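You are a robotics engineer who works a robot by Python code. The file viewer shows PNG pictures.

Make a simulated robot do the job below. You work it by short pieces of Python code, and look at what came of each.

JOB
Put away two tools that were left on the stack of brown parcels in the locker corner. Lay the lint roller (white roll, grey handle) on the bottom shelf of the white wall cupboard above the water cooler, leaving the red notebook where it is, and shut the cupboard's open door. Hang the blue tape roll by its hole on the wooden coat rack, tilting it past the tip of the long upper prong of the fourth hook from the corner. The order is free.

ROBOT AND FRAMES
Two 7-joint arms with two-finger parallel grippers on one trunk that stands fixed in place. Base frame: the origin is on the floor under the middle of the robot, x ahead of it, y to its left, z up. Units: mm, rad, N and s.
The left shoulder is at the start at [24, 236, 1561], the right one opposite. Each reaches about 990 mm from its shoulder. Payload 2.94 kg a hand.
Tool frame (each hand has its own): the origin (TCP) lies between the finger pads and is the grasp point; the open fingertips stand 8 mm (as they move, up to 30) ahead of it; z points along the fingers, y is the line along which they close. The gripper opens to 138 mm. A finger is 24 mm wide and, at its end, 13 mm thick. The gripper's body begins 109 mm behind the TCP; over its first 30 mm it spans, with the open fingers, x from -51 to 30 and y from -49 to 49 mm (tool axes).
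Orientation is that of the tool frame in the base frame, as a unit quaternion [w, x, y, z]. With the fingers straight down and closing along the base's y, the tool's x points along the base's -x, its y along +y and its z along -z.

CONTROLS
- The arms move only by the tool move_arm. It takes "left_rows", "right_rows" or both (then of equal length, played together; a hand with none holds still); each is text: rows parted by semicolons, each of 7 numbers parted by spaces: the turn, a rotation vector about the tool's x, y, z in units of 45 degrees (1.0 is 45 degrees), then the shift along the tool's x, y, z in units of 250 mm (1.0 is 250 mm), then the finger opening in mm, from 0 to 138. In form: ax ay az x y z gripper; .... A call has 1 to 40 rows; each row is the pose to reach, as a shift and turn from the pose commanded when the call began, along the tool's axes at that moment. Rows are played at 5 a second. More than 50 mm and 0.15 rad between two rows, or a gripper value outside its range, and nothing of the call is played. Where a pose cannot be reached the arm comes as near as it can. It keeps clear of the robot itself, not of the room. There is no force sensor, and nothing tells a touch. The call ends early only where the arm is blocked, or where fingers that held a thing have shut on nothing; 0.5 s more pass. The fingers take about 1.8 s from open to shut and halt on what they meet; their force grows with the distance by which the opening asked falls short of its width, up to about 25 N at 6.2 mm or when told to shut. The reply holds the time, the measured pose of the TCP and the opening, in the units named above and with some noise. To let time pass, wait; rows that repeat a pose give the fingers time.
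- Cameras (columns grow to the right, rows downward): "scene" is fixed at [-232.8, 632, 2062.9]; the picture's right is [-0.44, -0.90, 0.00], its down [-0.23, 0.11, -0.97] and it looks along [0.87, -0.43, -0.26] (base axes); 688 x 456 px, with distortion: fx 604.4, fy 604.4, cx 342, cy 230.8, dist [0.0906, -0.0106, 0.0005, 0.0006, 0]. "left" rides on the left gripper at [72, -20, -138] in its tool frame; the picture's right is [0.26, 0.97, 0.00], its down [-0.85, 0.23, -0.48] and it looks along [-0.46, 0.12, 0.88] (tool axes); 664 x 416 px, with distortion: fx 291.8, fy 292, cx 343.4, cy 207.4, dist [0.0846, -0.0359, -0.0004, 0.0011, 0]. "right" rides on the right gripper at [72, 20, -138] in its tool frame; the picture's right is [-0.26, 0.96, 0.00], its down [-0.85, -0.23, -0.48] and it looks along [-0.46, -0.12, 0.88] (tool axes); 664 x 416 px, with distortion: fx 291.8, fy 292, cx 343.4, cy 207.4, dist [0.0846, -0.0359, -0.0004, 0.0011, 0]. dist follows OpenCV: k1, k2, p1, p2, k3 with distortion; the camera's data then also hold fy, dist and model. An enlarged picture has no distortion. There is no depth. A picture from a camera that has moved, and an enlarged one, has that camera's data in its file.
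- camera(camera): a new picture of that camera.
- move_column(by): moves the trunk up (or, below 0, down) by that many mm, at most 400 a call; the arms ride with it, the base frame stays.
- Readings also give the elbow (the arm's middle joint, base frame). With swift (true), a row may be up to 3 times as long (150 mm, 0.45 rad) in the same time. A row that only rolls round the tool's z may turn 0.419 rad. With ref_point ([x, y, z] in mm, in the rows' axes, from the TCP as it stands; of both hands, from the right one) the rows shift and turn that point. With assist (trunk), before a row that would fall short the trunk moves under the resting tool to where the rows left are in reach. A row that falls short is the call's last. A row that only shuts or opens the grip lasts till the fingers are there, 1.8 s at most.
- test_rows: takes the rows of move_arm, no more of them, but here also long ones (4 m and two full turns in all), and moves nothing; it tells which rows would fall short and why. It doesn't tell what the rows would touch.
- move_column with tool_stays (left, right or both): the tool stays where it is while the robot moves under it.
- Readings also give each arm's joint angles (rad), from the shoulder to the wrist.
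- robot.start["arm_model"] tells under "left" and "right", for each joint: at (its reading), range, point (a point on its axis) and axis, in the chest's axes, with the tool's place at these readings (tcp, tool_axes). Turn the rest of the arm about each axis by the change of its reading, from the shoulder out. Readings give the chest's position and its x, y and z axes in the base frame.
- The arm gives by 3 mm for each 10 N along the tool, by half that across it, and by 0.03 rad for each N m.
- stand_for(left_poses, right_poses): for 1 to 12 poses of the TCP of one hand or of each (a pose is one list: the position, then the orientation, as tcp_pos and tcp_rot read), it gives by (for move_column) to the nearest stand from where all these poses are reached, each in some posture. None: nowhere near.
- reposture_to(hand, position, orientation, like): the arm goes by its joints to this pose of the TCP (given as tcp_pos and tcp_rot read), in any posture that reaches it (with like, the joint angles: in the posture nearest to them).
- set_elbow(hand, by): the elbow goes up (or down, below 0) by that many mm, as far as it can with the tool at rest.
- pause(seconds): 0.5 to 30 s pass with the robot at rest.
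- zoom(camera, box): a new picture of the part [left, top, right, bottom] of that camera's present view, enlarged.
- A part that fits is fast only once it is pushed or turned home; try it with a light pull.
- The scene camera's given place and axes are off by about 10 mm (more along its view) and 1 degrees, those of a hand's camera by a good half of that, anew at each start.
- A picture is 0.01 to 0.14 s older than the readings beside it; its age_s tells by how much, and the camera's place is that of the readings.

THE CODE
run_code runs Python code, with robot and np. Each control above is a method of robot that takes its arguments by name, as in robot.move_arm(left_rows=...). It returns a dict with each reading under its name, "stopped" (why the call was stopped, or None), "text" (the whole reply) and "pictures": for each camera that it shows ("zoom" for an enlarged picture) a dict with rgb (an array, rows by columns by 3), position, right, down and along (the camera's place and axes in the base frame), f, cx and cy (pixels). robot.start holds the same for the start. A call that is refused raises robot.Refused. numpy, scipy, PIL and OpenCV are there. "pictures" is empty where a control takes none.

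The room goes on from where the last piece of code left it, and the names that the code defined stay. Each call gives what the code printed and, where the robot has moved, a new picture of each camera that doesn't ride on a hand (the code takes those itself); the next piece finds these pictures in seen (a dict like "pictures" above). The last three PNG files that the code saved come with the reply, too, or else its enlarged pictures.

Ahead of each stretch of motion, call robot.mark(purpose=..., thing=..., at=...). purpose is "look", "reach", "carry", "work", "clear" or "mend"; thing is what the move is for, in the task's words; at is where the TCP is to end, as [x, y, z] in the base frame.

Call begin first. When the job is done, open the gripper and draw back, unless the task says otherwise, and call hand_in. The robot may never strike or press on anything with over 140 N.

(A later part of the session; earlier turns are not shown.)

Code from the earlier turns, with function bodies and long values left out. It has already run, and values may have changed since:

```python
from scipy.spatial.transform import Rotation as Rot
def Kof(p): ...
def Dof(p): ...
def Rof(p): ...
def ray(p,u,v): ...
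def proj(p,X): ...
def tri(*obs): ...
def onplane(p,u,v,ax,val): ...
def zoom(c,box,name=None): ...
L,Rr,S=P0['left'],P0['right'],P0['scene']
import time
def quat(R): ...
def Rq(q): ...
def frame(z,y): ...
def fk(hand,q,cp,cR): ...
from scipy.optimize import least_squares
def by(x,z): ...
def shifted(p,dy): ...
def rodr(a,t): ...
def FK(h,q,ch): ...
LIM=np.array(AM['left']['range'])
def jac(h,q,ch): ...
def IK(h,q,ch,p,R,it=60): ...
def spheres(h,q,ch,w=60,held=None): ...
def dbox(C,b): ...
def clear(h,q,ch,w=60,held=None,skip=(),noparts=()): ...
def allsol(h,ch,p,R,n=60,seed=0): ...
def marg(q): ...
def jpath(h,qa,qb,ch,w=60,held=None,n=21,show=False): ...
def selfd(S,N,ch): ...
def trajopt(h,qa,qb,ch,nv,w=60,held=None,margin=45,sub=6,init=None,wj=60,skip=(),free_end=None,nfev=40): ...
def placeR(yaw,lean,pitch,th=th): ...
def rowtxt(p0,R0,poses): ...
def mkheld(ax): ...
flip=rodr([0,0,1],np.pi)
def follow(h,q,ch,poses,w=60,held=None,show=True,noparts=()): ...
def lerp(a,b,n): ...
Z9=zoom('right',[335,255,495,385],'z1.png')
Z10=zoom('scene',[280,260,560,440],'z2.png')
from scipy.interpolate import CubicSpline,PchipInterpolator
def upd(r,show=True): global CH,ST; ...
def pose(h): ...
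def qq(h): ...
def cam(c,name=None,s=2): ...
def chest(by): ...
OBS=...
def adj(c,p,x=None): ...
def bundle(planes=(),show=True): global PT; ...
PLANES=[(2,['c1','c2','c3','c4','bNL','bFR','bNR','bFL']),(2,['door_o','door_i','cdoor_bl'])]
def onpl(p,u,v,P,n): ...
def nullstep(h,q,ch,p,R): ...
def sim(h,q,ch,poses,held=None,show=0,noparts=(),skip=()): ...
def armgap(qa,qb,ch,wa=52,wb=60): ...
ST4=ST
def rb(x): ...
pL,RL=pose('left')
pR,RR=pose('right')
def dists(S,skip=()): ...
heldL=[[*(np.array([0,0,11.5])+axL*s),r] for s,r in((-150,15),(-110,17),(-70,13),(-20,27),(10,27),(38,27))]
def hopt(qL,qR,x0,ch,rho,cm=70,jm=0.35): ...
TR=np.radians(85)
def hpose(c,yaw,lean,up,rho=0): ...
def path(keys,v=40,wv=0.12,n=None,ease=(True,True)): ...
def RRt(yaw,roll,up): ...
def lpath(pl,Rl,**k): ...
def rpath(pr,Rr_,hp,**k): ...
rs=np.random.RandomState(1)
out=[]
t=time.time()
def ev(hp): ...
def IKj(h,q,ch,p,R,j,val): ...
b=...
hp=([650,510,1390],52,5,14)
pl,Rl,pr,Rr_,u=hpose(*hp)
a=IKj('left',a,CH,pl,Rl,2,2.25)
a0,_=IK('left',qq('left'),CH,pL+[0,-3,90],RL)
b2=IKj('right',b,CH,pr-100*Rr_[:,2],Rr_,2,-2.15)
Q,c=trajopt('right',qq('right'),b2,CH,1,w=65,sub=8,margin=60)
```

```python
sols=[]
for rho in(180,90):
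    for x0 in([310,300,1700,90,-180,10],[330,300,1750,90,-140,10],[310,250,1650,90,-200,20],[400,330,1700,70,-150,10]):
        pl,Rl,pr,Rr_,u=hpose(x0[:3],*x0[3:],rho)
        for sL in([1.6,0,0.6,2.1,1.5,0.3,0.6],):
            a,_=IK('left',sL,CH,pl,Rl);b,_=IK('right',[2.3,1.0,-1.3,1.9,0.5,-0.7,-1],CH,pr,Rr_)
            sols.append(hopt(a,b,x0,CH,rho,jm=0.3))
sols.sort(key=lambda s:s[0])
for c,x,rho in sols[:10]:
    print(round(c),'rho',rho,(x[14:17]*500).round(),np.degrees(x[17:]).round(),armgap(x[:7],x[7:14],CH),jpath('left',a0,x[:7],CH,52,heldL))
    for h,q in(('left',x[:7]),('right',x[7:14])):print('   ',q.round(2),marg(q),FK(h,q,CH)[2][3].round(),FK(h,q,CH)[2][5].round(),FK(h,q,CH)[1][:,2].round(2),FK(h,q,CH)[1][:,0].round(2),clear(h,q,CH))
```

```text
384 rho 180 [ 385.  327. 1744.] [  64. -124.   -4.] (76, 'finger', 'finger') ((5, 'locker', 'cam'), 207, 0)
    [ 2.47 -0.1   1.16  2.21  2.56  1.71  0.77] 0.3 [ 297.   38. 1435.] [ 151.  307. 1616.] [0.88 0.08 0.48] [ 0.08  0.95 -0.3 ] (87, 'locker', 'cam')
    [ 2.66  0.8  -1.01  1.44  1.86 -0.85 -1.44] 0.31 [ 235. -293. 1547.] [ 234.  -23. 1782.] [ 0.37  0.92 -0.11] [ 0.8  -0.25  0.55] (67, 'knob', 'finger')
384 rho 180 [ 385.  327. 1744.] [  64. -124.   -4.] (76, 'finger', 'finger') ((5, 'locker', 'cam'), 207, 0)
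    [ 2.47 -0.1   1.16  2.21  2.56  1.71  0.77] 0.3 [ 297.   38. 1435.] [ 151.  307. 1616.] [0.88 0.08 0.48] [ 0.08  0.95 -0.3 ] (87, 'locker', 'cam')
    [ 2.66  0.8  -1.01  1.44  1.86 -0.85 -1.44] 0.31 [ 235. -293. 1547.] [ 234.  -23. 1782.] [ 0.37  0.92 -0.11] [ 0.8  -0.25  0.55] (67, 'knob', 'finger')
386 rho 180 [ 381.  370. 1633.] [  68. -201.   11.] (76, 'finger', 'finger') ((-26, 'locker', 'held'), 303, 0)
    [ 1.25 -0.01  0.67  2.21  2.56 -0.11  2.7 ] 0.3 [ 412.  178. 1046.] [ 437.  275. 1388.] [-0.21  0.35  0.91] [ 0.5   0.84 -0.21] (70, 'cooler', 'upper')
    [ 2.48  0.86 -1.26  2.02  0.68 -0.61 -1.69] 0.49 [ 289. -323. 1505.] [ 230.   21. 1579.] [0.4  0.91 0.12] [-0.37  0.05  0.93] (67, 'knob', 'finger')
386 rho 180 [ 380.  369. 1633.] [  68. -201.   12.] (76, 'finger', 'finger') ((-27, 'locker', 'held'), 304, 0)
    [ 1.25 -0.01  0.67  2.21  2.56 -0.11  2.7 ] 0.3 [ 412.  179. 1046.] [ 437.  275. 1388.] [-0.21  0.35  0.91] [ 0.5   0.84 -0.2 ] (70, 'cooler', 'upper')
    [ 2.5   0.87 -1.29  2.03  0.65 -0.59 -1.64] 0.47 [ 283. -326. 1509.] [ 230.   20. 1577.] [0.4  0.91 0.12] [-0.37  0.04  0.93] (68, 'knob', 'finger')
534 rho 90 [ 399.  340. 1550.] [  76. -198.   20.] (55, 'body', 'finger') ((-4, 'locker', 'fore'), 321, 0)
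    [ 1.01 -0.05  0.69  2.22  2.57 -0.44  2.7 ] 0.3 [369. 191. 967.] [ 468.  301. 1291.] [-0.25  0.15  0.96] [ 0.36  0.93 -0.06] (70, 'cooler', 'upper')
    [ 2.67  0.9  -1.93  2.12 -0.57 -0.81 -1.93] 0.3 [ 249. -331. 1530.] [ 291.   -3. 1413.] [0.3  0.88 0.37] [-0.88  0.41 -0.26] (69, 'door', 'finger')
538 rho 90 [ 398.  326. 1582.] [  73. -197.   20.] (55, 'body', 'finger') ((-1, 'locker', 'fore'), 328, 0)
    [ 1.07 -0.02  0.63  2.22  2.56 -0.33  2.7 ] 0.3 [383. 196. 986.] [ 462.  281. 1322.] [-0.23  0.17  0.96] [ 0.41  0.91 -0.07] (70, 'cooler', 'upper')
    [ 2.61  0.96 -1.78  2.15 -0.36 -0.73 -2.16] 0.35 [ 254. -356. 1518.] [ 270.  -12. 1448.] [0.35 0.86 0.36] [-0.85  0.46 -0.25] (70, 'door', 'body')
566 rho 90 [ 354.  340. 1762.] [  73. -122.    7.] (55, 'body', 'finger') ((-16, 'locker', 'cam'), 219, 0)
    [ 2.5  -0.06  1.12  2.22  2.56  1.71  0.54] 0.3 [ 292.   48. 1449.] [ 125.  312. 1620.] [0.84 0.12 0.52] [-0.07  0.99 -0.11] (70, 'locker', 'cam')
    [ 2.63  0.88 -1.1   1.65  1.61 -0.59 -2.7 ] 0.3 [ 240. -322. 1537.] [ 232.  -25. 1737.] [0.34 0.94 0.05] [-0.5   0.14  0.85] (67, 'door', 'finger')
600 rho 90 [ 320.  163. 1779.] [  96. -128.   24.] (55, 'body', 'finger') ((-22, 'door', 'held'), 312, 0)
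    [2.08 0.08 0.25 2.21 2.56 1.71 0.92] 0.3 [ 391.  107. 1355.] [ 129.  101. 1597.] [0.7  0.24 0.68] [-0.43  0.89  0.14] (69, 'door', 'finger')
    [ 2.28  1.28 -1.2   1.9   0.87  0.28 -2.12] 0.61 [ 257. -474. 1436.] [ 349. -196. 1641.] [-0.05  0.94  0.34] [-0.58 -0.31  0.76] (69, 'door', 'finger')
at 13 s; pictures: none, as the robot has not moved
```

```python
def hopt2(qL,qR,x0,ch,rho,cm=60,jm=0.28):
    def res(x):
        a,b,b2=x[:7],x[7:14],x[20:27];pl,Rl,pr,Rr_,u=hpose(x[14:17]*500,*np.degrees(x[17:20]),rho);r=[];SS=[]
        for h,q,p,R in(('left',a,pl,Rl),('right',b,pr,Rr_),('right',b2,pr,Rr_)):
            pc,Rc,_,_=FK(h,q,ch);r+=list(2*(pc-p))+list(500*Rot.from_matrix(R@Rc.T).as_rotvec())
            S,N=spheres(h,q,ch,55);SS.append(S);D=np.min(list(dists(S).values()),axis=0);r+=list(np.maximum(0,cm-D))+list(np.maximum(0,25-selfd(S,N,ch)))
            r+=list(300*np.maximum(0,(jm if h=='right' else .15)-np.minimum(q-LIM[:,0],LIM[:,1]-q)))
        A=SS[0]
        for B in SS[1:]:
            D=np.linalg.norm(A[:,None,:3]-B[None,:,:3],axis=2)-A[:,None,3]-B[None,:,3];r+=list(np.maximum(0,55-D.min(1)))
        r+=[500*(b[2]+1.5),500*(b2[2]+2.0)]+list(3*(a-qq('left')))+list(3*(b-qq('right')))+list(.02*(pl-pL))
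        return np.array(r)
    f=least_squares(res,np.r_[qL,qR,np.array(x0[:3])/500,np.radians(x0[3:]),qR],max_nfev=60);return f.cost,f.x,rho
sols=[]
for rho,sR in((0,[2.4,.4,-1.8,1.6,0,-.6,-.5]),(180,[2.4,.4,-1.8,1.6,2.4,-.3,0]),(180,[2.4,.4,-1.8,1.6,2.4,.5,0]),(-90,[2.4,.4,-1.8,1.6,2.4,.5,1.6]),(90,[2.4,.4,-1.8,1.6,2.4,.5,-1.4])):
    for x0 in([590,450,1490,52,5,14],[480,400,1480,75,0,10]):
        pl,Rl,pr,Rr_,u=hpose(x0[:3],*x0[3:],rho)
        a,_=IK('left',[2.7,.3,2.2,1.2,.5,1.4,.3],CH,pl,Rl);b,_=IK('right',sR,CH,pr,Rr_)
        sols.append(hopt2(a,b,x0,CH,rho))
sols.sort(key=lambda s:s[0])
for c,x,rho in sols[:8]:
    print(round(c),'rho',rho,(x[14:17]*500).round(),np.degrees(x[17:20]).round(),armgap(x[:7],x[7:14],CH),armgap(x[:7],x[20:],CH),jpath('left',a0,x[:7],CH,52,heldL))
    for h,q in(('left',x[:7]),('right',x[7:14]),('right',x[20:])):print('   ',q.round(2),marg(q),FK(h,q,CH)[2][3].round(),FK(h,q,CH)[2][5].round(),FK(h,q,CH)[1][:,2].round(2),FK(h,q,CH)[1][:,0].round(2),clear(h,q,CH))
```

```text
110 rho 0 [ 458.  346. 1153.] [ 66.  14. -32.] (55, 'upper', 'wrist') (55, 'upper', 'wrist') ((60, 'door', 'upper'), 54, 0)
    [2.71 0.21 2.42 1.85 0.48 1.39 0.12] 0.15 [ 265.  124. 1514.] [ 523.  348. 1413.] [-0.24 -0.01 -0.97] [ 0.5   0.86 -0.13] (60, 'lhandle', 'fore')
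    [ 2.24  0.73 -1.5   2.23  1.12 -0.64 -1.56] 0.28 [ 367. -294. 1435.] [ 334.   58. 1375.] [ 0.31  0.74 -0.6 ] [0.46 0.44 0.77] (60, 'bottle', 'fore')
    [ 2.64  0.69 -2.    2.18  0.66 -0.18 -0.96] 0.32 [ 273. -258. 1528.] [ 334.   58. 1375.] [ 0.31  0.74 -0.6 ] [0.46 0.44 0.77] (81, 'bottle', 'fore')
110 rho 0 [ 440.  348. 1147.] [ 70.  19. -33.] (55, 'upper', 'wrist') (55, 'upper', 'wrist') ((59, 'lhandle', 'fore'), 51, 0)
    [2.7  0.2  2.42 1.85 0.43 1.42 0.14] 0.15 [ 271.  124. 1509.] [ 525.  349. 1402.] [-0.31 -0.   -0.95] [ 0.47  0.87 -0.16] (59, 'lhandle', 'fore')
    [ 2.24  0.73 -1.5   2.23  1.18 -0.58 -1.57] 0.28 [ 367. -297. 1434.] [ 340.   56. 1373.] [ 0.25  0.75 -0.61] [0.51 0.44 0.74] (60, 'bottle', 'fore')
    [ 2.63  0.7  -2.    2.17  0.64 -0.12 -0.91] 0.34 [ 278. -261. 1525.] [ 340.   56. 1373.] [ 0.25  0.75 -0.61] [0.51 0.44 0.74] (75, 'bottle', 'fore')
126 rho 90 [ 413.  356. 1155.] [ 79.  34. -39.] (50, 'body', 'finger') (50, 'body', 'finger') ((55, 'door', 'upper'), 36, 0)
    [2.6  0.26 2.42 1.72 0.29 1.63 0.15] 0.15 [ 303.  151. 1494.] [ 557.  372. 1383.] [-0.53 -0.05 -0.85] [ 0.41  0.86 -0.31] (60, 'locker', 'cam')
    [ 2.27  0.75 -1.5   2.16  1.56 -0.4  -0.17] 0.35 [ 357. -301. 1446.] [ 374.   53. 1388.] [ 0.08  0.8  -0.59] [ 0.75 -0.44 -0.49] (60, 'bottle', 'fore')
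    [ 2.64  0.7  -2.    2.14  1.1   0.09  0.38] 0.32 [ 272. -260. 1528.] [ 373.   53. 1387.] [ 0.08  0.8  -0.59] [ 0.75 -0.44 -0.49] (68, 'bottle', 'wrist')
176 rho 180 [ 556.  497. 1468.] [79.  3.  0.] (55, 'upper', 'fore') (76, 'upper', 'fore') ((60, 'locker', 'finger'), 124, 0)
    [2.53 0.41 1.74 0.82 0.68 1.82 0.36] 0.19 [ 307.  218. 1503.] [ 547.  382. 1710.] [ 0.03  0.43 -0.9 ] [0.19 0.88 0.43] (56, 'locker', 'finger')
    [ 2.36  0.52 -1.5   1.51  2.58  0.16 -0.22] 0.28 [ 350. -208. 1459.] [ 485.  121. 1442.] [0.19 0.98 0.1 ] [-0.03  0.1  -0.99] (57, 'bottle', 'fore')
    [ 2.66  0.42 -2.    1.56  2.2   0.54  0.52] 0.31 [ 275. -158. 1517.] [ 485.  121. 1442.] [0.19 0.98 0.09] [-0.03  0.1  -0.99] (60, 'bottle', 'wrist')
176 rho 180 [ 556.  497. 1468.] [79.  3.  0.] (55, 'upper', 'fore') (76, 'upper', 'fore') ((60, 'locker', 'finger'), 124, 0)
    [2.53 0.41 1.74 0.82 0.68 1.82 0.36] 0.19 [ 307.  218. 1503.] [ 547.  382. 1710.] [ 0.03  0.43 -0.9 ] [0.19 0.88 0.43] (56, 'locker', 'finger')
    [ 2.36  0.52 -1.5   1.51  2.58  0.16 -0.22] 0.28 [ 350. -208. 1459.] [ 485.  121. 1442.] [0.19 0.98 0.1 ] [-0.03  0.1  -0.99] (57, 'bottle', 'fore')
    [ 2.66  0.42 -2.    1.56  2.2   0.54  0.52] 0.31 [ 275. -158. 1517.] [ 485.  121. 1442.] [0.19 0.98 0.09] [-0.03  0.1  -0.99] (60, 'bottle', 'wrist')
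203 rho 90 [ 554.  530. 1438.] [76. 13. -1.] (50, 'body', 'finger') (50, 'body', 'finger') ((60, 'locker', 'fore'), 119, 0)
    [2.49 0.53 1.89 0.66 0.48 1.86 0.31] 0.15 [ 315.  263. 1495.] [ 581.  412. 1679.] [-0.1   0.44 -0.89] [0.31 0.86 0.39] (56, 'locker', 'finger')
    [ 2.37  0.44 -1.5   1.43  2.58  0.07 -1.61] 0.28 [ 349. -177. 1455.] [ 483.  153. 1438.] [0.16 0.99 0.  ] [ 0.96 -0.15 -0.22] (58, 'door', 'fore')
    [ 2.65  0.35 -2.    1.5   2.09  0.48 -0.76] 0.31 [ 277. -132. 1508.] [ 483.  153. 1438.] [0.16 0.99 0.  ] [ 0.96 -0.15 -0.22] (70, 'door', 'wrist')
236 rho -90 [ 556.  523. 1505.] [83.  3. 10.] (50, 'body', 'finger') (51, 'body', 'finger') ((60, 'locker', 'finger'), 139, 0)
    [2.58 0.52 1.91 0.58 0.42 1.79 0.52] 0.21 [ 292.  255. 1515.] [ 553.  370. 1728.] [ 0.02  0.57 -0.82] [0.13 0.81 0.57] (56, 'locker', 'finger')
    [ 2.37  0.44 -1.5   1.42  2.58  0.23  1.37] 0.28 [ 350. -177. 1455.] [ 487.  151. 1440.] [0.21 0.96 0.17] [-0.98  0.2   0.07] (57, 'door', 'fore')
    [ 2.66  0.34 -2.    1.46  2.31  0.58  2.06] 0.3 [ 273. -127. 1509.] [ 487.  151. 1440.] [0.21 0.96 0.17] [-0.98  0.2   0.07] (69, 'door', 'wrist')
252 rho -90 [ 439.  359. 1357.] [ 88.  10. -17.] (50, 'body', 'finger') (50, 'body', 'finger') ((18, 'door', 'fore'), 101, 0)
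    [2.83 0.13 2.12 1.51 0.38 1.76 0.5 ] 0.14 [ 218.   99. 1531.] [ 481.  320. 1621.] [-0.15  0.15 -0.98] [0.1  0.99 0.14] (56, 'locker', 'cam')
    [ 2.38  0.92 -1.5   2.05  1.85 -0.17  2.23] 0.46 [ 313. -352. 1474.] [ 406.   -6. 1471.] [ 0.11  0.95 -0.3 ] [-0.98  0.16  0.14] (58, 'bottle', 'body')
    [ 2.71  0.86 -1.99  2.06  1.45  0.25  2.72] 0.26 [ 242. -318. 1538.] [ 406.   -6. 1470.] [ 0.11  0.95 -0.3 ] [-0.98  0.16  0.14] (57, 'bottle', 'body')
at 13 s; pictures: none, as the robot has not moved
```

```python
def lpath(pl,Rl,**k):return path([(pL,RL,43),(pL+[3,-2,70],RL,43),([690,560,1100],lerp((pL,RL),(pl,Rl),2)[0][1],43),(pl,Rl,43)],**k)
def rpath(pr,Rr_,hp,**k):
    e=pr-75*Rr_[:,2]
    return path([(pR,RR,69),([385,10,1445],lerp((pR,RR),(pr,Rr_),10)[5][1],62),(e,Rr_,55)],**k)
rs=np.random.RandomState(1)
for rho in(90,180):
    out=[];t=time.time()
    while time.time()-t<25:
        if len(out)>10:
            out.sort(key=lambda x:-x[0]);h0=out[rs.randint(3)][1];x=np.r_[h0[0],h0[1:4]]+rs.randn(6)*[12,10,10,3,3,3]
        else:x=np.array([570,500,1450,77,0,2])+rs.randn(6)*[20,15,20,4,4,4]
        x=x.round().astype(int).tolist();r=ev((x[:3],*x[3:],rho))
        if r:out.append(r)
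    out.sort(key=lambda x:-x[0]);print(len(out))
    for o in out[:5]:print(o)
```

```text
486
(26, ([587, 470, 1414], 73, -2, -9, 90), ((48, 'locker', 'fore'), 0.22, 0), ((26, 'door', 'body'), 0.22, 0), (47, 'body', 'finger'), 136)
(25, ([582, 480, 1417], 74, 1, -8, 90), ((52, 'locker', 'fore'), 0.19, 0), ((25, 'bottle', 'fore'), 0.22, 0), (47, 'body', 'finger'), 144)
(24, ([570, 471, 1416], 74, 5, -9, 90), ((63, 'locker', 'fore'), 0.14, 0), ((24, 'door', 'body'), 0.22, 0), (47, 'body', 'finger'), 142)
(22, ([575, 470, 1412], 74, 4, -10, 90), ((61, 'locker', 'fore'), 0.14, 0), ((22, 'door', 'body'), 0.21, 0), (47, 'body', 'finger'), 146)
(22, ([582, 464, 1405], 71, -1, -11, 90), ((46, 'locker', 'fore'), 0.21, 0), ((22, 'door', 'body'), 0.22, 0), (47, 'body', 'finger'), 133)
478
(38, ([562, 478, 1431], 76, 1, -7, 180), ((47, 'locker', 'fore'), 0.19, 0), ((38, 'bottle', 'wrist'), 0.16, 0), (49, 'upper', 'fore'), 104)
(38, ([550, 479, 1424], 78, 5, -8, 180), ((51, 'locker', 'fore'), 0.15, 0), ((38, 'bottle', 'wrist'), 0.16, 0), (53, 'upper', 'fore'), 108)
(37, ([584, 476, 1423], 77, 0, -9, 180), ((53, 'locker', 'fore'), 0.15, 0), ((37, 'door', 'body'), 0.16, 0), (74, 'fore', 'body'), 118)
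(37, ([555, 485, 1431], 77, 3, -7, 180), ((45, 'locker', 'fore'), 0.17, 0), ((37, 'door', 'body'), 0.16, 0), (48, 'upper', 'fore'), 103)
(37, ([563, 496, 1428], 77, 3, -7, 180), ((41, 'locker', 'fore'), 0.16, 0), ((37, 'door', 'body'), 0.16, 0), (54, 'upper', 'fore'), 99)
at 13 s; pictures: none, as the robot has not moved
```

```python
def optvia(h,q0,ch,start,end,x0,mk,held=None,T=12,w=60,sig=None,seed=0,jw=450,skip=()):
    rs=np.random.RandomState(seed);best=None;t=time.time();x0=np.array(x0,float)
    while time.time()-t<T:
        x=x0 if best is None else best[1]+rs.randn(len(x0))*sig*rs.choice([.3,1])
        P=path([start]+mk(x)+end,v=60,wv=.25,ease=(0,0));r=sim(h,q0,ch,P,held=held,skip=skip)
        ln=np.linalg.norm(np.diff([start[0]]+[p[0] for p in P],axis=0),axis=1).sum();rl=sum(Rot.from_matrix(a[1].T@b[1]).magnitude() for a,b in zip([start]+P[:-1],P))
        sd=min(selfd(*spheres(h,q,ch),ch).min() for q in r[0][::2])
        s=min(r[1][0],r[2]*jw,sd+40,70)-r[3]-0.05*ln-5*rl
        if best is None or s>best[0]:best=(s,x,r,ln,rl)
    print(best[1].round(),best[2][1:],round(best[3]),round(best[4],2));return best[1]
for hp,j3 in((([570,485,1440],78,1,-4,180),None),(([458,346,1153],66,14,-32,0),2.38)):
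    pl,Rl,pr,Rr_,u=hpose(*hp);print(hp)
    a=sim('left',qq('left'),CH,lpath(pl,Rl),held=heldL,skip=['parcels']);print(a[1:],a[0][-1].round(2));qa=a[0][-1]
    if j3:qa=IKj('left',qa,CH,pl,Rl,2,j3)
    OTHER=spheres('left',qa,CH,52)[0]
    Rm=lerp((pR,RR),(pr,Rr_),2)[0][1] if hp[4]==180 else RRt(70,90,-40)
    mk=lambda x:[(x[:3],Rot.from_rotvec(np.radians(x[3:6])).as_matrix()@Rm,62)]
    end=[(pr-75*Rr_[:,2],Rr_,60),(pr,Rr_,60)]
    x=optvia('right',qq('right'),CH,(pR,RR,69),end,[385,10,1445 if hp[4]==180 else 1350,0,0,0],mk,sig=np.array([20,20,20,6,6,6]))
    sim('right',qq('right'),CH,path([(pR,RR,69)]+mk(x)+end),show=2)
    OTHER=None
```

```text
([570, 485, 1440], 78, 1, -4, 180)
((56, 'locker', 'fore'), 0.21, 0) [2.52 0.4  1.79 0.9  0.71 1.8  0.36]
[ 425.   28. 1434.  -18.    5.   -1.] ((23, 'bottle', 'finger'), 0.2, 0) 687 1.07
[ 2.43  1.8  -1.11  1.97  2.7  -1.8  -0.01] 0.17 0 [ 307. -266. 1402.] [ 106. -578. 1369.] (155, 'bottle', 'finger')
[ 2.43  1.66 -1.11  1.98  2.65 -1.68  0.06] 0.21 0 [ 332. -206. 1410.] [ 141. -556. 1399.] (101, 'bottle', 'finger')
[ 2.4   1.51 -1.1   1.95  2.58 -1.55  0.13] 0.28 0 [ 360. -134. 1419.] [ 184. -525. 1427.] (48, 'bottle', 'finger')
[ 2.38  1.35 -1.1   1.92  2.5  -1.41  0.18] 0.36 0 [ 389.  -63. 1427.] [ 223. -488. 1447.] (22, 'bottle', 'finger')
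[ 2.37  1.21 -1.13  1.86  2.41 -1.27  0.21] 0.45 0 [ 418.    9. 1433.] [ 257. -447. 1462.] (27, 'bottle', 'finger')
[ 2.33  1.1  -1.15  1.85  2.31 -1.05  0.24] 0.55 0 [ 447.   80. 1438.] [ 286. -416. 1463.] (51, 'bottle', 'finger')
[ 2.27  1.07 -1.2   1.92  2.16 -0.72  0.29] 0.59 0 [ 471.  134. 1441.] [ 306. -409. 1449.] (49, 'bottle', 'cam')
[ 2.27  1.02 -1.36  1.98  1.89 -0.31  0.46] 0.53 0 [ 492.  183. 1443.] [ 318. -393. 1447.] (28, 'bottle', 'cam')
[ 2.64  0.8  -1.95  1.91  2.09  0.37  0.42] 0.33 0 [ 516.  247. 1446.] [ 266. -295. 1528.] (25, 'bottle', 'wrist')
[ 2.6   0.59 -1.92  1.71  2.18  0.41  0.38] 0.37 0 [ 536.  321. 1448.] [ 289. -222. 1517.] (29, 'bottle', 'wrist')
[ 2.58  0.49 -1.89  1.58  2.17  0.38  0.4 ] 0.39 0 [ 544.  361. 1448.] [ 297. -185. 1507.] (51, 'bottle', 'wrist')
([458, 346, 1153], 66, 14, -32, 0)
((67, 'lhandle', 'fore'), 0.35, 0) [ 2.49 -0.05  2.09  1.9   0.73  1.61 -0.17]
[ 375.   37. 1317.  -11.   -8.   -8.] ((37, 'other', 'wrist'), 0.09, 0) 574 2.86
[ 2.43  1.82 -1.1   1.99  2.7  -1.8  -0.05] 0.17 0 [ 304. -270. 1398.] [ 101. -581. 1365.] (159, 'bottle', 'finger')
[ 2.43  1.77 -1.1   2.07  2.66 -1.68 -0.19] 0.21 0 [ 315. -231. 1388.] [ 113. -574. 1375.] (122, 'bottle', 'finger')
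[ 2.4   1.71 -1.07  2.15  2.6  -1.55 -0.33] 0.26 0 [ 327. -184. 1377.] [ 131. -565. 1388.] (85, 'bottle', 'finger')
[ 2.37  1.63 -1.05  2.22  2.52 -1.42 -0.47] 0.29 0 [ 339. -138. 1365.] [ 154. -551. 1402.] (60, 'bottle', 'finger')
[ 2.35  1.54 -1.04  2.28  2.42 -1.3  -0.59] 0.23 0 [ 350.  -91. 1353.] [ 180. -534. 1416.] (49, 'bottle', 'finger')
[ 2.33  1.44 -1.05  2.33  2.29 -1.2  -0.69] 0.18 0 [ 360.  -46. 1341.] [ 208. -513. 1428.] (54, 'bottle', 'finger')
[ 2.3   1.34 -1.06  2.37  2.15 -1.11 -0.79] 0.15 0 [ 368.   -2. 1328.] [ 237. -488. 1437.] (67, 'bottle', 'cam')
[ 2.28  1.24 -1.09  2.39  1.98 -1.04 -0.89] 0.12 0 [ 375.   39. 1316.] [ 265. -462. 1442.] (45, 'bottle', 'cam')
[ 2.25  1.18 -1.1   2.41  1.85 -0.99 -1.02] 0.1 0 [ 378.   68. 1308.] [ 285. -444. 1441.] (38, 'bottle', 'cam')
[ 2.22  1.13 -1.1   2.42  1.74 -0.95 -1.17] 0.09 0 [ 380.   88. 1303.] [ 300. -433. 1436.] (41, 'bottle', 'cam')
[ 2.18  1.09 -1.11  2.43  1.65 -0.92 -1.35] 0.08 0 [ 381.  106. 1298.] [ 315. -424. 1428.] (45, 'other', 'body')
[ 2.14  1.04 -1.12  2.42  1.56 -0.89 -1.54] 0.09 0 [ 383.  125. 1292.] [ 330. -411. 1420.] (45, 'other', 'body')
[ 2.11  0.96 -1.15  2.39  1.45 -0.85 -1.72] 0.12 0 [ 386.  156. 1281.] [ 351. -387. 1412.] (40, 'other', 'body')
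[ 2.08  0.77 -1.24  2.29  1.25 -0.84 -1.71] 0.22 0 [ 401.  219. 1246.] [ 387. -323. 1394.] (38, 'other', 'wrist')
[ 2.04  0.68 -1.29  2.23  1.15 -0.84 -1.68] 0.28 0 [ 414.  248. 1221.] [ 403. -294. 1376.] (38, 'bottle', 'fore')
at 13 s; pictures: none, as the robot has not moved
```

```python
hp=([560,485,1440],76,1,-6,180);pl,Rl,pr,Rr_,u=hpose(*hp)
PL=lpath(pl,Rl,v=44);a=sim('left',qq('left'),CH,PL,held=heldL,skip=['parcels'],show=3);print(a[1:]);qa=a[0][-1]
print(robot.test_rows(left_rows=rowtxt(pL,RL,PL))['text'])
OTHER=spheres('left',qa,CH,52)[0]
for j3 in(-1.3,-1.5,-1.7):
    b=IKj('right',[2.36,.52,-1.5,1.51,2.58,-.1,-.22],CH,pr-70*Rr_[:,2],Rr_,2,j3);b1=IK('right',b,CH,pr,Rr_)[0]
    print(b.round(2),clear('right',b,CH),b1.round(2),clear('right',b1,CH),jpath('right',qq('right'),b,CH,60))
for j5 in(2.2,2.45):
    b=IKj('right',[2.36,.52,-1.5,1.51,2.58,-.1,-.22],CH,pr-70*Rr_[:,2],Rr_,4,j5);b1=IK('right',b,CH,pr,Rr_)[0]
    print(b.round(2),clear('right',b,CH),b1.round(2),clear('right',b1,CH),jpath('right',qq('right'),b,CH,60,show=True,n=11))
OTHER=None
```

```text
[1.49 0.1  2.2  1.23 1.39 0.78 0.61] 0.36 0 [656. 554. 716.] [ 436.  208. 1105.] (111, 'locker', 'fore')
[1.68 0.09 2.15 1.39 1.34 0.9  0.51] 0.42 0 [663. 553. 833.] [ 444.  183. 1177.] (98, 'bottle', 'upper')
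[1.85 0.15 2.06 1.38 1.22 1.07 0.44] 0.51 0 [680. 557. 963.] [ 442.  186. 1249.] (102, 'bottle', 'upper')
[1.99 0.25 1.95 1.24 1.11 1.27 0.41] 0.62 0 [ 690.  560. 1094.] [ 431.  208. 1315.] (118, 'locker', 'fore')
[2.14 0.33 1.85 1.12 1.01 1.47 0.37] 0.54 0 [ 672.  548. 1223.] [ 405.  220. 1380.] (100, 'locker', 'fore')
[2.32 0.35 1.77 1.05 0.91 1.65 0.31] 0.36 0 [ 624.  519. 1341.] [ 366.  212. 1441.] (72, 'locker', 'fore')
[2.51 0.39 1.78 0.95 0.74 1.79 0.3 ] 0.22 0 [ 567.  486. 1439.] [ 314.  211. 1497.] (44, 'locker', 'fore')
[2.55 0.4  1.81 0.93 0.7  1.8  0.31] 0.2 0 [ 559.  481. 1451.] [ 304.  213. 1505.] (42, 'locker', 'fore')
((42, 'locker', 'fore'), 0.2, 0)
every row is in reach
[ 2.5   0.73 -1.63  1.72  2.86  0.12 -0.4 ] (43, 'door', 'body') [ 2.49  0.54 -1.62  1.51  2.84  0.09 -0.37] (36, 'door', 'fore') ((8, 'door', 'body'), 47, 0)
[ 2.5   0.73 -1.63  1.72  2.86  0.12 -0.4 ] (43, 'door', 'body') [ 2.49  0.54 -1.62  1.51  2.84  0.09 -0.37] (36, 'door', 'fore') ((8, 'door', 'body'), 47, 0)
[ 2.55  0.72 -1.7   1.77  2.63  0.18 -0.13] (43, 'door', 'body') [ 2.53  0.53 -1.69  1.55  2.61  0.16 -0.11] (41, 'other', 'fore') ((10, 'door', 'body'), 41, 0)
0.0 [ 302. -280. 1401.] [ 0.17  0.47 -0.86] [  98. -582. 1362.] (170, 'bottle', 'finger') 0
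0.1 [ 349. -207. 1421.] [ 0.19  0.57 -0.79] [ 130. -563. 1392.] (91, 'bottle', 'finger') 23
0.2 [ 392. -135. 1438.] [ 0.22  0.66 -0.72] [ 159. -539. 1420.] (37, 'bottle', 'finger') 41
0.3 [ 431.  -65. 1451.] [ 0.26  0.73 -0.64] [ 183. -509. 1448.] (40, 'bottle', 'finger') 55
0.4 [ 464.    2. 1460.] [ 0.3   0.78 -0.55] [ 202. -475. 1473.] (50, 'bottle', 'finger') 64
0.5 [ 492.   64. 1466.] [ 0.34  0.82 -0.46] [ 217. -436. 1496.] (57, 'bottle', 'finger') 68
0.6 [ 514.  121. 1469.] [ 0.36  0.86 -0.37] [ 227. -395. 1516.] (52, 'door', 'finger') 67
0.7 [ 527.  173. 1469.] [ 0.37  0.89 -0.27] [ 233. -351. 1532.] (24, 'door', 'body') 61
0.8 [ 532.  220. 1467.] [ 0.36  0.92 -0.18] [ 234. -306. 1545.] (8, 'door', 'body') 48
0.9 [ 527.  260. 1462.] [ 0.32  0.94 -0.09] [ 231. -260. 1553.] (22, 'door', 'body') 28
1.0 [ 512.  295. 1454.] [ 0.24  0.97 -0.02] [ 224. -214. 1556.] (43, 'door', 'body') 0
[ 2.81  0.59 -2.13  1.82  2.2   0.52  0.53] (43, 'door', 'body') [ 2.76  0.43 -2.08  1.61  2.21  0.48  0.57] (51, 'door', 'wrist') ((8, 'door', 'body'), 68, 0)
0.0 [ 302. -280. 1401.] [ 0.17  0.47 -0.86] [  98. -582. 1362.] (170, 'bottle', 'finger') 0
0.1 [ 340. -212. 1420.] [ 0.17  0.57 -0.8 ] [ 128. -565. 1388.] (100, 'bottle', 'finger') 17
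0.2 [ 374. -144. 1437.] [ 0.18  0.66 -0.73] [ 157. -544. 1413.] (50, 'bottle', 'finger') 31
0.3 [ 405.  -78. 1451.] [ 0.18  0.74 -0.65] [ 182. -519. 1435.] (42, 'bottle', 'finger') 41
0.4 [ 432.  -13. 1462.] [ 0.2   0.8  -0.56] [ 205. -490. 1456.] (53, 'bottle', 'finger') 47
0.5 [ 457.   49. 1469.] [ 0.21  0.85 -0.48] [ 226. -457. 1475.] (62, 'bottle', 'finger') 49
0.6 [ 478.  107. 1472.] [ 0.23  0.89 -0.39] [ 243. -422. 1491.] (59, 'door', 'finger') 47
0.7 [ 494.  161. 1472.] [ 0.25  0.92 -0.3 ] [ 257. -384. 1504.] (39, 'door', 'body') 41
0.8 [ 506.  210. 1468.] [ 0.26  0.94 -0.2 ] [ 268. -344. 1514.] (10, 'door', 'body') 31
0.9 [ 512.  255. 1462.] [ 0.26  0.96 -0.11] [ 275. -303. 1520.] (19, 'door', 'body') 18
1.0 [ 512.  295. 1454.] [ 0.24  0.97 -0.02] [ 280. -262. 1523.] (43, 'door', 'body') 0
[ 2.6   0.7  -1.8   1.79  2.45  0.26  0.09] (43, 'door', 'body') [ 2.58  0.52 -1.77  1.58  2.44  0.23  0.12] (46, 'other', 'fore') ((10, 'door', 'body'), 49, 0)
at 13 s; pictures: scene
```

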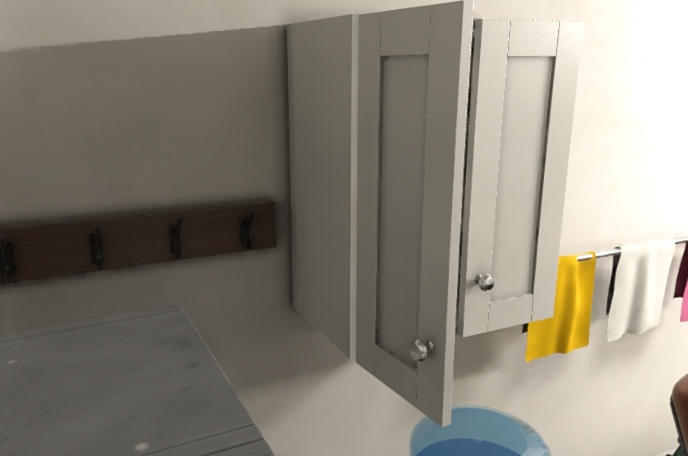

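```python
import os;print(os.cpu_count())
def cma(f,x0,sig,T,lam=20,seed=0,state=None):
    rs=np.random.RandomState(seed);n=len(x0);m,C,best=state or(np.array(x0,float),np.diag(np.array(sig,float)**2),None);t=time.time();mu=lam//3;w=np.log(mu+.5)-np.log(np.arange(1,mu+1));w/=w.sum()
    while time.time()-t<T:
        X=rs.multivariate_normal(m,C,lam);F=[f(x) for x in X];i=np.argsort([a[0] for a in F])
        if best is None or F[i[0]][0]<best[0][0]:best=(F[i[0]],X[i[0]])
        D=X[i[:mu]]-m;C=.85*C+.15*(D.T*w)@D;m=m+w@D
    return m,C,best
def cl_list(h,qs,ch,w,held=None,skip=()):return np.array([clear(h,q,ch,w,held,skip=skip)[0] for q in qs])
def rkeys(x,rho):
    pl,Rl,pr,Rr_,u=hpose(x[:3],*x[3:6],rho);Ls=lerp((pR,RR),(pr,Rr_),10);rv=lambda v:Rot.from_rotvec(np.radians(v)).as_matrix()
    return [(pR,RR,69),(x[6:9],rv(x[9:12])@Ls[3][1],62),(x[12:15],rv(x[15:18])@Ls[7][1],60),(pr-70*Rr_[:,2],Rr_,58),(pr,Rr_,58)]
def fobj(x,rho):
    global OTHER
    OTHER=None;pl,Rl,pr,Rr_,u=hpose(x[:3],*x[3:6],rho)
    a=sim('left',qq('left'),CH,lpath(pl,Rl,v=130,wv=.4,ease=(0,0)),held=heldL,skip=['parcels'])
    OTHER=spheres('left',a[0][-1],CH,52)[0][:16]
    P=path(rkeys(x,rho),v=55,wv=.2,ease=(0,0));b=sim('right',qq('right'),CH,P);OTHER=None
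    sd=min(selfd(*spheres('right',q,CH),CH).min() for q in b[0][1::3])
    ln=np.linalg.norm(np.diff([pR]+[p[0] for p in P],axis=0),axis=1).sum();jl=np.linalg.norm(np.diff([qq('right')]+b[0],axis=0),axis=1).sum()
    v=np.array([a[1][0],b[1][0],a[2]*400,b[2]*450,sd+40]);s=-8*np.log(np.exp(-v/8).sum())
    return(-s+a[3]+b[3]+.02*ln+3*jl,a[1:],b[1:],round(sd),round(ln),round(jl,1))
CS={}
for rho in(180,90):
    CS[rho]=cma(lambda x:fobj(x,rho),[560,480,1425,70,0,-6,350,-60,1420,0,0,0,420,150,1420,0,0,0],[15,12,15,4,4,4]+[15,15,15,5,5,5]*2,40)
    print(rho,CS[rho][2][0],CS[rho][2][1].round())
```

```text
2
180 (np.float64(-18.36126334000643), ((61, 'door', 'upper'), 0.14, 0), ((44, 'bottle', 'body'), 0.18, 0), 139, 688, np.float64(3.2)) [ 568.  437. 1374.   76.    3.  -17.  356.  -46. 1441.    3.  -16.    8.  417.  145. 1371.  -13.    9.    7.]
90 (np.float64(-8.405310648032483), ((50, 'door', 'fore'), 0.25, 0), ((36, 'door', 'body'), 0.16, 0), 117, 670, np.float64(4.3)) [ 585.  410. 1357.   71.   -5.  -18.  337.  -70. 1476.   13.   -5.   12.  427.  131. 1452.   10.   -7.    1.]
at 13 s; pictures: none, as the robot has not moved
```

```python
m,C,b=CS[180];CS[180]=cma(lambda x:fobj(x,180),m,None,70,seed=3,state=(m,C*2,b))
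print(CS[180][2][0],CS[180][2][1].round());x=CS[180][2][1]
pl,Rl,pr,Rr_,u=hpose(x[:3],*x[3:6],180)
PL=lpath(pl,Rl,v=44);a=sim('left',qq('left'),CH,PL,held=heldL,skip=['parcels'],show=3);print(a[1:])
OTHER=spheres('left',a[0][-1],CH,52)[0]
PR=path(rkeys(x,180));b=sim('right',qq('right'),CH,PR,show=1);OTHER=None
print(robot.test_rows(left_rows=rowtxt(pL,RL,PL))['text'])
```

```text
(np.float64(-23.74272659213923), ((70, 'locker', 'fore'), 0.16, 0), ((51, 'other', 'finger'), 0.16, 0), 135, 711, np.float64(3.5)) [ 624.  436. 1333.   68.   -2.  -23.  365.   -9. 1425.    6.  -14.   15.  445.  188. 1366.   -7.    3.   10.]
[1.49 0.1  2.2  1.23 1.39 0.78 0.61] 0.36 0 [656. 554. 715.] [ 436.  208. 1105.] (111, 'locker', 'fore')
[1.68 0.09 2.16 1.39 1.34 0.9  0.5 ] 0.41 0 [663. 553. 831.] [ 444.  185. 1176.] (100, 'bottle', 'upper')
[1.85 0.19 2.08 1.36 1.24 1.1  0.39] 0.48 0 [679. 557. 958.] [ 443.  200. 1254.] (114, 'bottle', 'upper')
[1.99 0.35 2.   1.16 1.13 1.36 0.34] 0.56 0 [ 690.  560. 1086.] [ 429.  242. 1324.] (98, 'locker', 'fore')
[2.14 0.44 1.94 1.   1.05 1.61 0.31] 0.4 0 [ 675.  531. 1209.] [ 401.  261. 1387.] (78, 'locker', 'fore')
[2.36 0.45 1.99 0.96 0.9  1.78 0.31] 0.23 0 [ 639.  462. 1311.] [ 358.  243. 1453.] (69, 'locker', 'fore')
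[2.45 0.47 2.08 0.94 0.8  1.82 0.34] 0.19 0 [ 623.  436. 1344.] [ 334.  242. 1479.] (67, 'locker', 'fore')
((67, 'locker', 'fore'), 0.19, 0)
[ 2.43  1.82 -1.1   1.98  2.7  -1.78 -0.04] 0.16 0 [ 304. -267. 1403.] [  99. -581. 1364.] (157, 'bottle', 'finger')
[ 2.43  1.81 -1.09  2.01  2.7  -1.68 -0.08] 0.16 0 [ 308. -243. 1409.] [ 102. -580. 1366.] (138, 'bottle', 'finger')
[ 2.42  1.8  -1.08  2.06  2.69 -1.54 -0.12] 0.17 0 [ 315. -206. 1415.] [ 107. -578. 1370.] (112, 'bottle', 'finger')
[ 2.4   1.77 -1.07  2.1   2.68 -1.39 -0.16] 0.18 0 [ 323. -167. 1420.] [ 115. -574. 1375.] (90, 'bottle', 'finger')
[ 2.37  1.73 -1.06  2.15  2.65 -1.24 -0.18] 0.21 0 [ 332. -128. 1423.] [ 128. -568. 1382.] (73, 'bottle', 'finger')
[ 2.34  1.67 -1.05  2.18  2.6  -1.11 -0.17] 0.26 0 [ 342.  -90. 1424.] [ 146. -559. 1392.] (62, 'bottle', 'finger')
[ 2.33  1.59 -1.06  2.2   2.54 -0.99 -0.14] 0.31 0 [ 352.  -51. 1425.] [ 169. -546. 1404.] (57, 'bottle', 'finger')
[ 2.33  1.5  -1.09  2.2   2.47 -0.91 -0.09] 0.32 0 [ 364.  -13. 1425.] [ 194. -527. 1418.] (57, 'bottle', 'finger')
[ 2.33  1.4  -1.13  2.18  2.4  -0.84 -0.03] 0.33 0 [ 375.   25. 1421.] [ 219. -503. 1433.] (61, 'bottle', 'finger')
[ 2.34  1.31 -1.18  2.16  2.34 -0.78  0.05] 0.35 0 [ 387.   61. 1410.] [ 241. -477. 1446.] (64, 'bottle', 'finger')
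[ 2.36  1.21 -1.24  2.14  2.27 -0.72  0.13] 0.37 0 [ 399.   96. 1396.] [ 261. -449. 1457.] (65, 'bottle', 'finger')
[ 2.36  1.12 -1.3   2.1   2.22 -0.67  0.2 ] 0.41 0 [ 413.  130. 1381.] [ 280. -420. 1465.] (56, 'bottle', 'body')
[ 2.37  1.02 -1.35  2.04  2.17 -0.62  0.26] 0.47 0 [ 430.  164. 1370.] [ 297. -388. 1471.] (51, 'bottle', 'body')
[ 2.36  0.94 -1.39  1.96  2.13 -0.58  0.29] 0.55 0 [ 453.  196. 1367.] [ 312. -358. 1473.] (52, 'bottle', 'body')
[ 2.39  0.89 -1.48  1.93  2.02 -0.44  0.39] 0.57 0 [ 484.  218. 1378.] [ 312. -341. 1480.] (51, 'bottle', 'body')
[ 2.49  0.84 -1.67  1.9   1.84 -0.24  0.59] 0.48 0 [ 517.  236. 1392.] [ 299. -319. 1499.] (51, 'bottle', 'cam')
[ 2.72  0.69 -2.04  1.82  1.83  0.1   0.76] 0.24 0 [ 548.  258. 1402.] [ 249. -254. 1543.] (50, 'door', 'body')
[ 2.66  0.61 -2.    1.7   1.82  0.08  0.77] 0.31 0 [ 568.  291. 1398.] [ 271. -225. 1530.] (52, 'door', 'wrist')
[ 2.65  0.53 -2.    1.64  1.85  0.09  0.75] 0.32 0 [ 577.  316. 1388.] [ 277. -198. 1523.] (49, 'door', 'wrist')
[ 2.65  0.49 -2.01  1.6   1.88  0.1   0.73] 0.32 0 [ 580.  328. 1382.] [ 279. -184. 1520.] (51, 'door', 'wrist')
every row is in reach
at 13 s; pictures: scene
```

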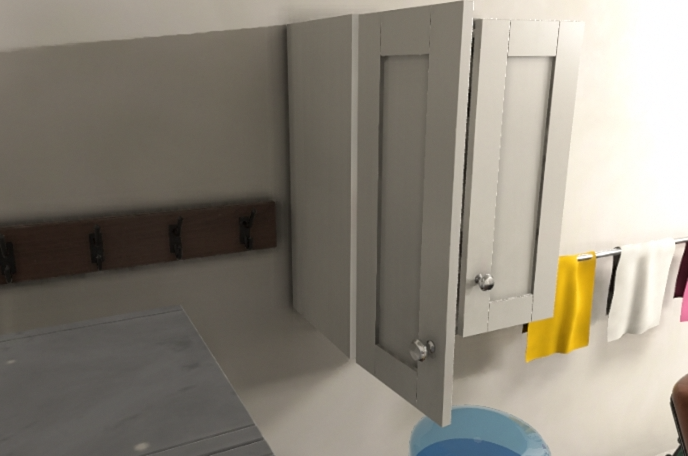

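```python
XH=x.copy();K=rkeys(XH,180)
PR=path(K[:2],v=38);PR=[(pR,RR,70)]*(len(PL)-len(PR))+PR
print(min(armgap(a_,b_,CH)[0] for a_,b_ in zip(a[0],sim('right',qq('right'),CH,PR)[0])))
lr,rr=rowtxt(pL,RL,PL),rowtxt(pR,RR,PR)
t=robot.test_rows(left_rows=lr,right_rows=rr)['text'];print(t)
if t.startswith('every'):
    robot.mark(purpose='carry',thing='lint roller',at=pl.round().tolist())
    upd(robot.move_arm(left_rows=lr,right_rows=rr))
    L5=cam('left','l.png');R5=cam('right','r.png')
    for h in('left','right'):print(clear(h,qq(h),CH))
```

```text
165
every row is in reach
time: 17.2
left_tcp_pos: [623.0, 437.0, 1344.7]
left_tcp_rot: [0.004, 0.825, 0.564, 0.024]
left_width: 51.2
left_joint angles: [2.393, 0.421, 1.922, 0.969, 0.934, 1.883, 0.274]
left_elbow: [349.5, 228.7, 1460.5]
right_tcp_pos: [365.3, -9.8, 1425.1]
right_tcp_rot: [-0.416, 0.627, -0.613, -0.239]
right_width: 62.8
right_joint angles: [2.354, 1.499, -1.124, 2.189, 2.489, -0.895, -0.112]
right_elbow: [192.8, -526.8, 1419.0]
left joints allow a turn about the tool's z of: [3.491, -2.793]
right joints allow a turn about the tool's z of: [3.316, -3.316]
trunk travel left (down, up): [-351.0, 384.0]
chest position: [31.2, 0.2, 1179.1]
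chest axes: [[0.9964, 0.0, -0.0851], [0.0, 1.0, -0.0002], [0.0851, 0.0002, 0.9964]]
stopped: None
(68, 'locker', 'fore')
(57, 'bottle', 'finger')
at 17 s; pictures: scene, l.png, r.png
```

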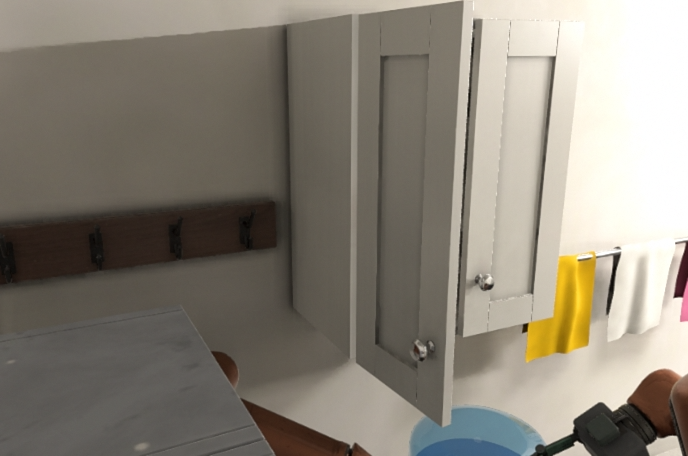

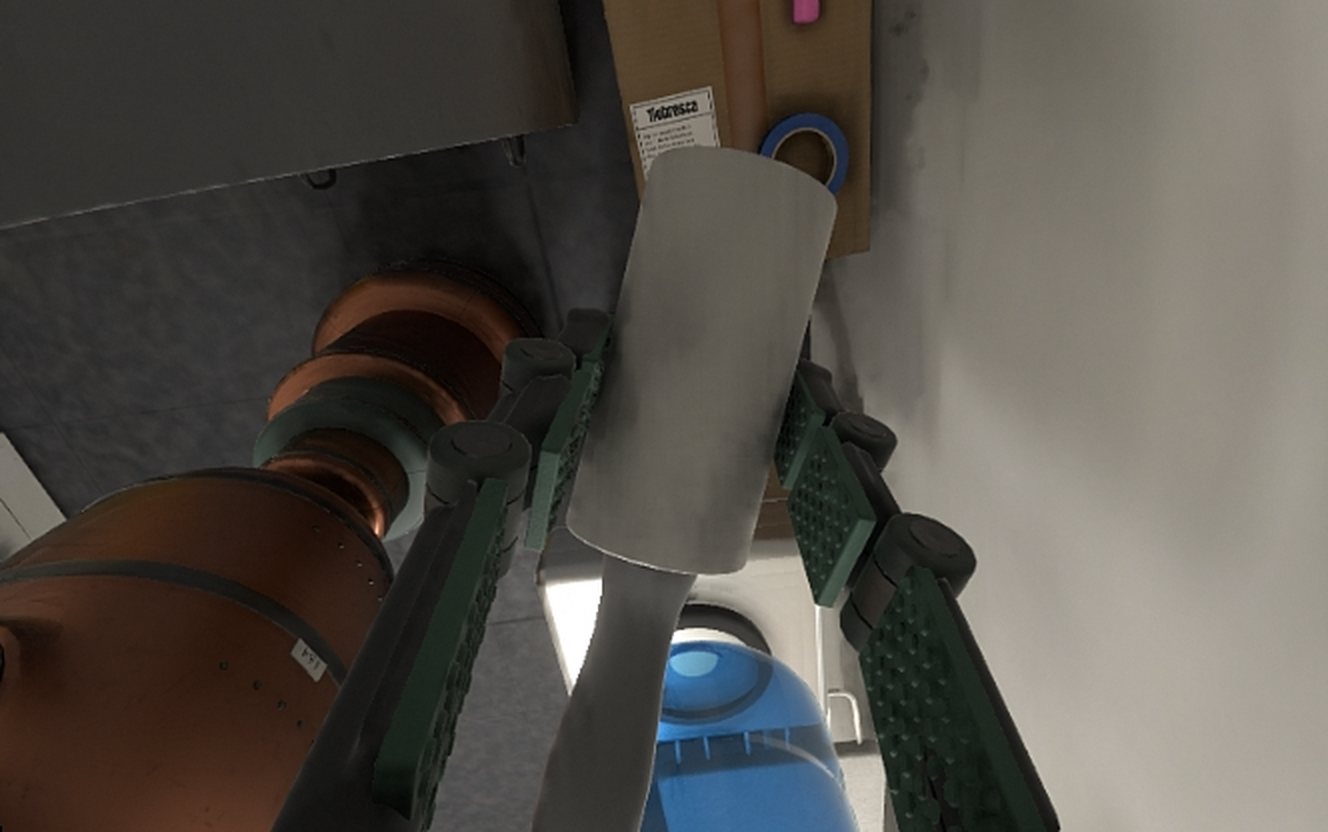

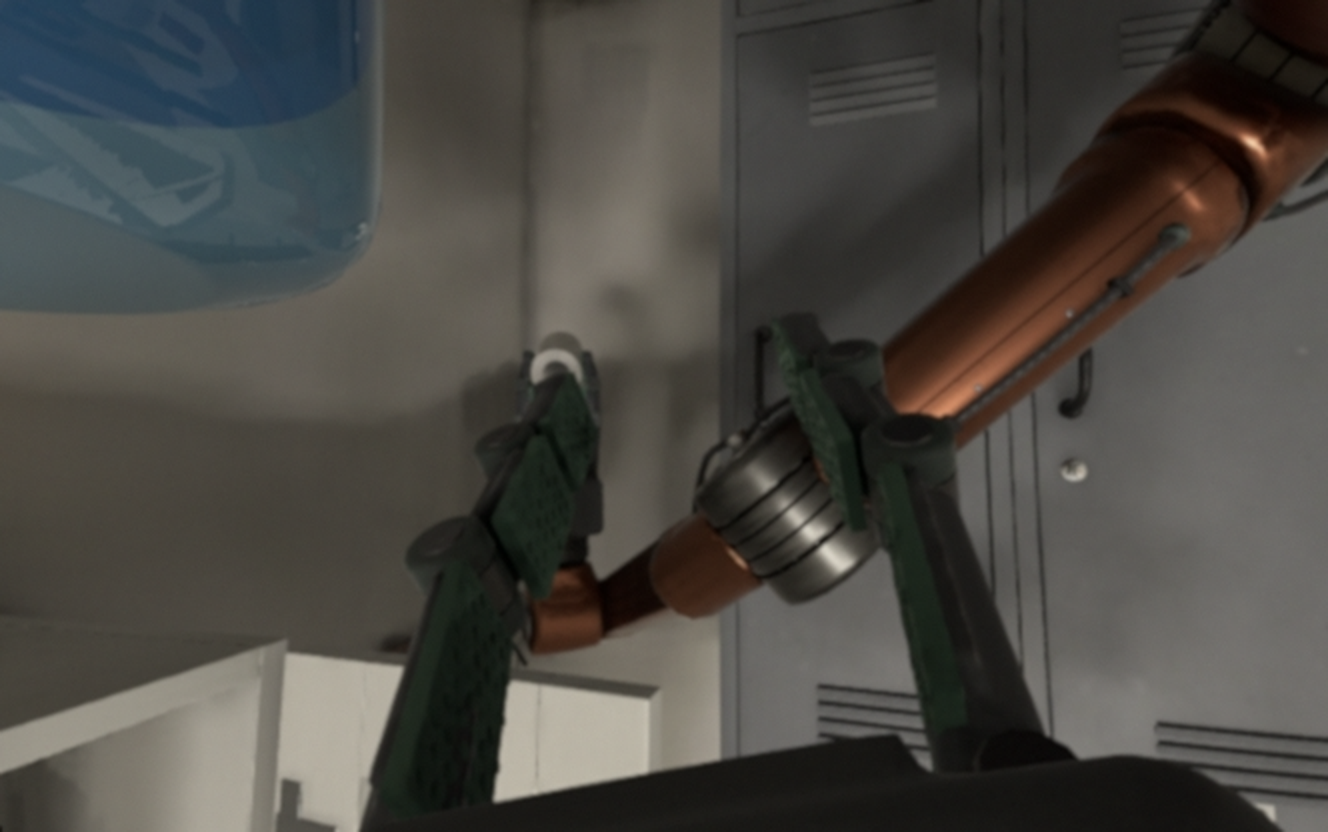

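```python
ST5=ST
ZR5=zoom('right',[0,300,185,415],'z1.png');ZR5b=zoom('right',[245,320,365,395],'z2.png');ZL5=zoom('left',[300,0,450,130],'z3.png')
```

```text
at 17 s; pictures: z1.png, z2.png, z3.png
```

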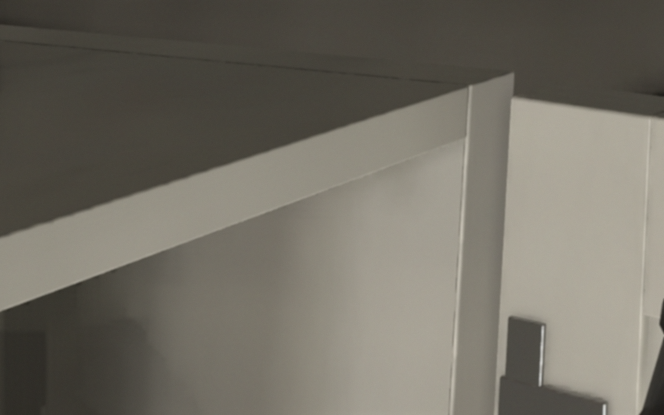

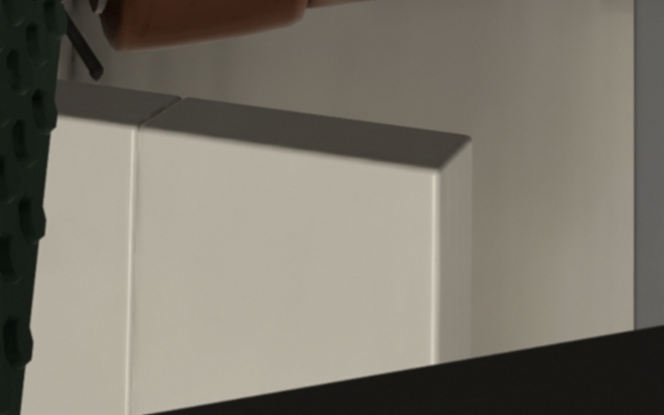

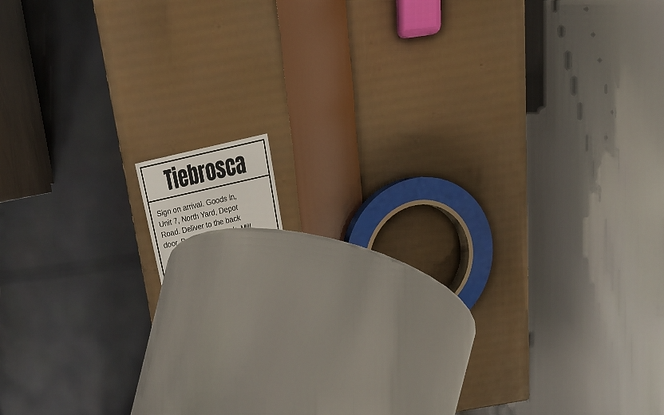

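```python
OBS['door_o'].append(('right',ZR5b,472,136));OBS['door_i'].append(('right',ZR5b,439,170))
OBS['sh_top']=[('right',ZR5,464,138),('right',Z9,495,42)]
OBS['sh_bot']=[('right',ZR5,469,86),('right',Z9,483,23)]
OBS['side_bo']=[('right',ZR5,514,72),('scene',Z10,173,250),('left',L,376/2,508/2)]
OBS['c2'].append(('left',ZL5,135,164));OBS['c4'].append(('left',ZL5,268,133));OBS['bFR'].append(('left',ZL5,529,400))
bundle(PLANES)
pL,RL=pose('left');pR,RR=pose('right')
p4,R4=np.array(ST4['left_tcp_pos']),Rq(ST4['left_tcp_rot'])
toL=lambda X:R4.T@(np.array(X,float)-p4)
hb=toL([655.8,437,689]);he=toL([656.3,394,689]);ht=toL([654.6,617,689]);print(hb,he,ht)
Hb=pL+RL@hb;uu=RL@(ht-he);uu/=np.linalg.norm(uu);print(Hb,uu,u,pr+5*Rr_[:,2])
```

```text
left [-1.2  0.5  5.1] [ 0.11  0.28 -0.68]
right [ 0.5  0.1 -6.5] [-0.18 -0.45 -0.25]
scene [ 6.9 -2.3 -1.7] [-0.17 -0.14  0.08]
c1 [600.8 362.6 661.2] [1.5, 1.0, 0.4, 2.9, 0.6, 1.2]
c2 [588.5 512.9 660.9] [1.3, 0.3, 1.5, 1.3, 0.7, 1.1]
c3 [700.5 371.  661.4] [1.8, 0.6, 0.6, 1.7]
c4 [688.5 520.3 660.9] [0.3, 1.3, 1.4, 0.9]
bNL [573.8 684.2 660.2] [0.7, 0.9, 1.8, 1.0, 0.9]
bFR [886.2 300.1 660.3] [0.5, 1.9, 2.4, 1.2]
bNR [588.8 289.5 660.4] [0.2, 1.2, 0.7]
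bFL [870.6 696.4 660.4] [1.5, 1.3, 1.2, 2.8]
hole [655.3 408.7 696.1] [2.0, 1.0, 0.4, 3.2, 1.1, 0.9]
door_o [ 412.9  137.1 1553.7] [0.0, 0.1, 0.1, 0.1]
door_i [ 414.2  120.5 1553.7] [0.2, 0.2, 0.2, 0.1]
cdoor_bl [ 649.3  -82.6 1553.9] [0.6, 0.1]
knob_o [ 441.4  162.2 1669.4] [0.2, 0.8]
knob_c [ 624.4 -111.8 1673. ] [0.2, 0.7]
cooler_fr [ 429.2 -223.2  971.4] [2.6, 2.3, 1.8, 3.1, 2.0]
lock [ 400.2  499.1 1441.2] [0.8, 0.6, 0.4]
foot [  386.2 -1744.1    -3.7] [5.4, 3.9]
tp1 [699.4 690.7 663.5] [0.6, 0.2, 0.9]
tp2 [748.7 695.3 660.3] [0.8, 0.3, 2.1]
ln [687.  492.5 660.9] [0.7, 0.6]
sh_top [ 669.8  140.3 1568.4] [0.4, 0.8]
sh_bot [ 669.5  140.4 1551.1] [0.0, 0.1]
side_bo [ 670.1  158.6 1551.6] [0.2, 0.4, 1.1]
[-111.10720862    0.32795818  -39.6016494 ] [-150.0274716     0.68273331  -57.8865411 ] [51.8129071  -0.26413094 36.93674177]
[ 581.31222225  332.58076008 1380.36456955] [ 0.34265521  0.85328084 -0.3930639 ] [ 0.34893385  0.85276765 -0.38862901] [ 581.36279733  332.3764777  1380.07253642]
at 17 s; pictures: none, as the robot has not moved
```

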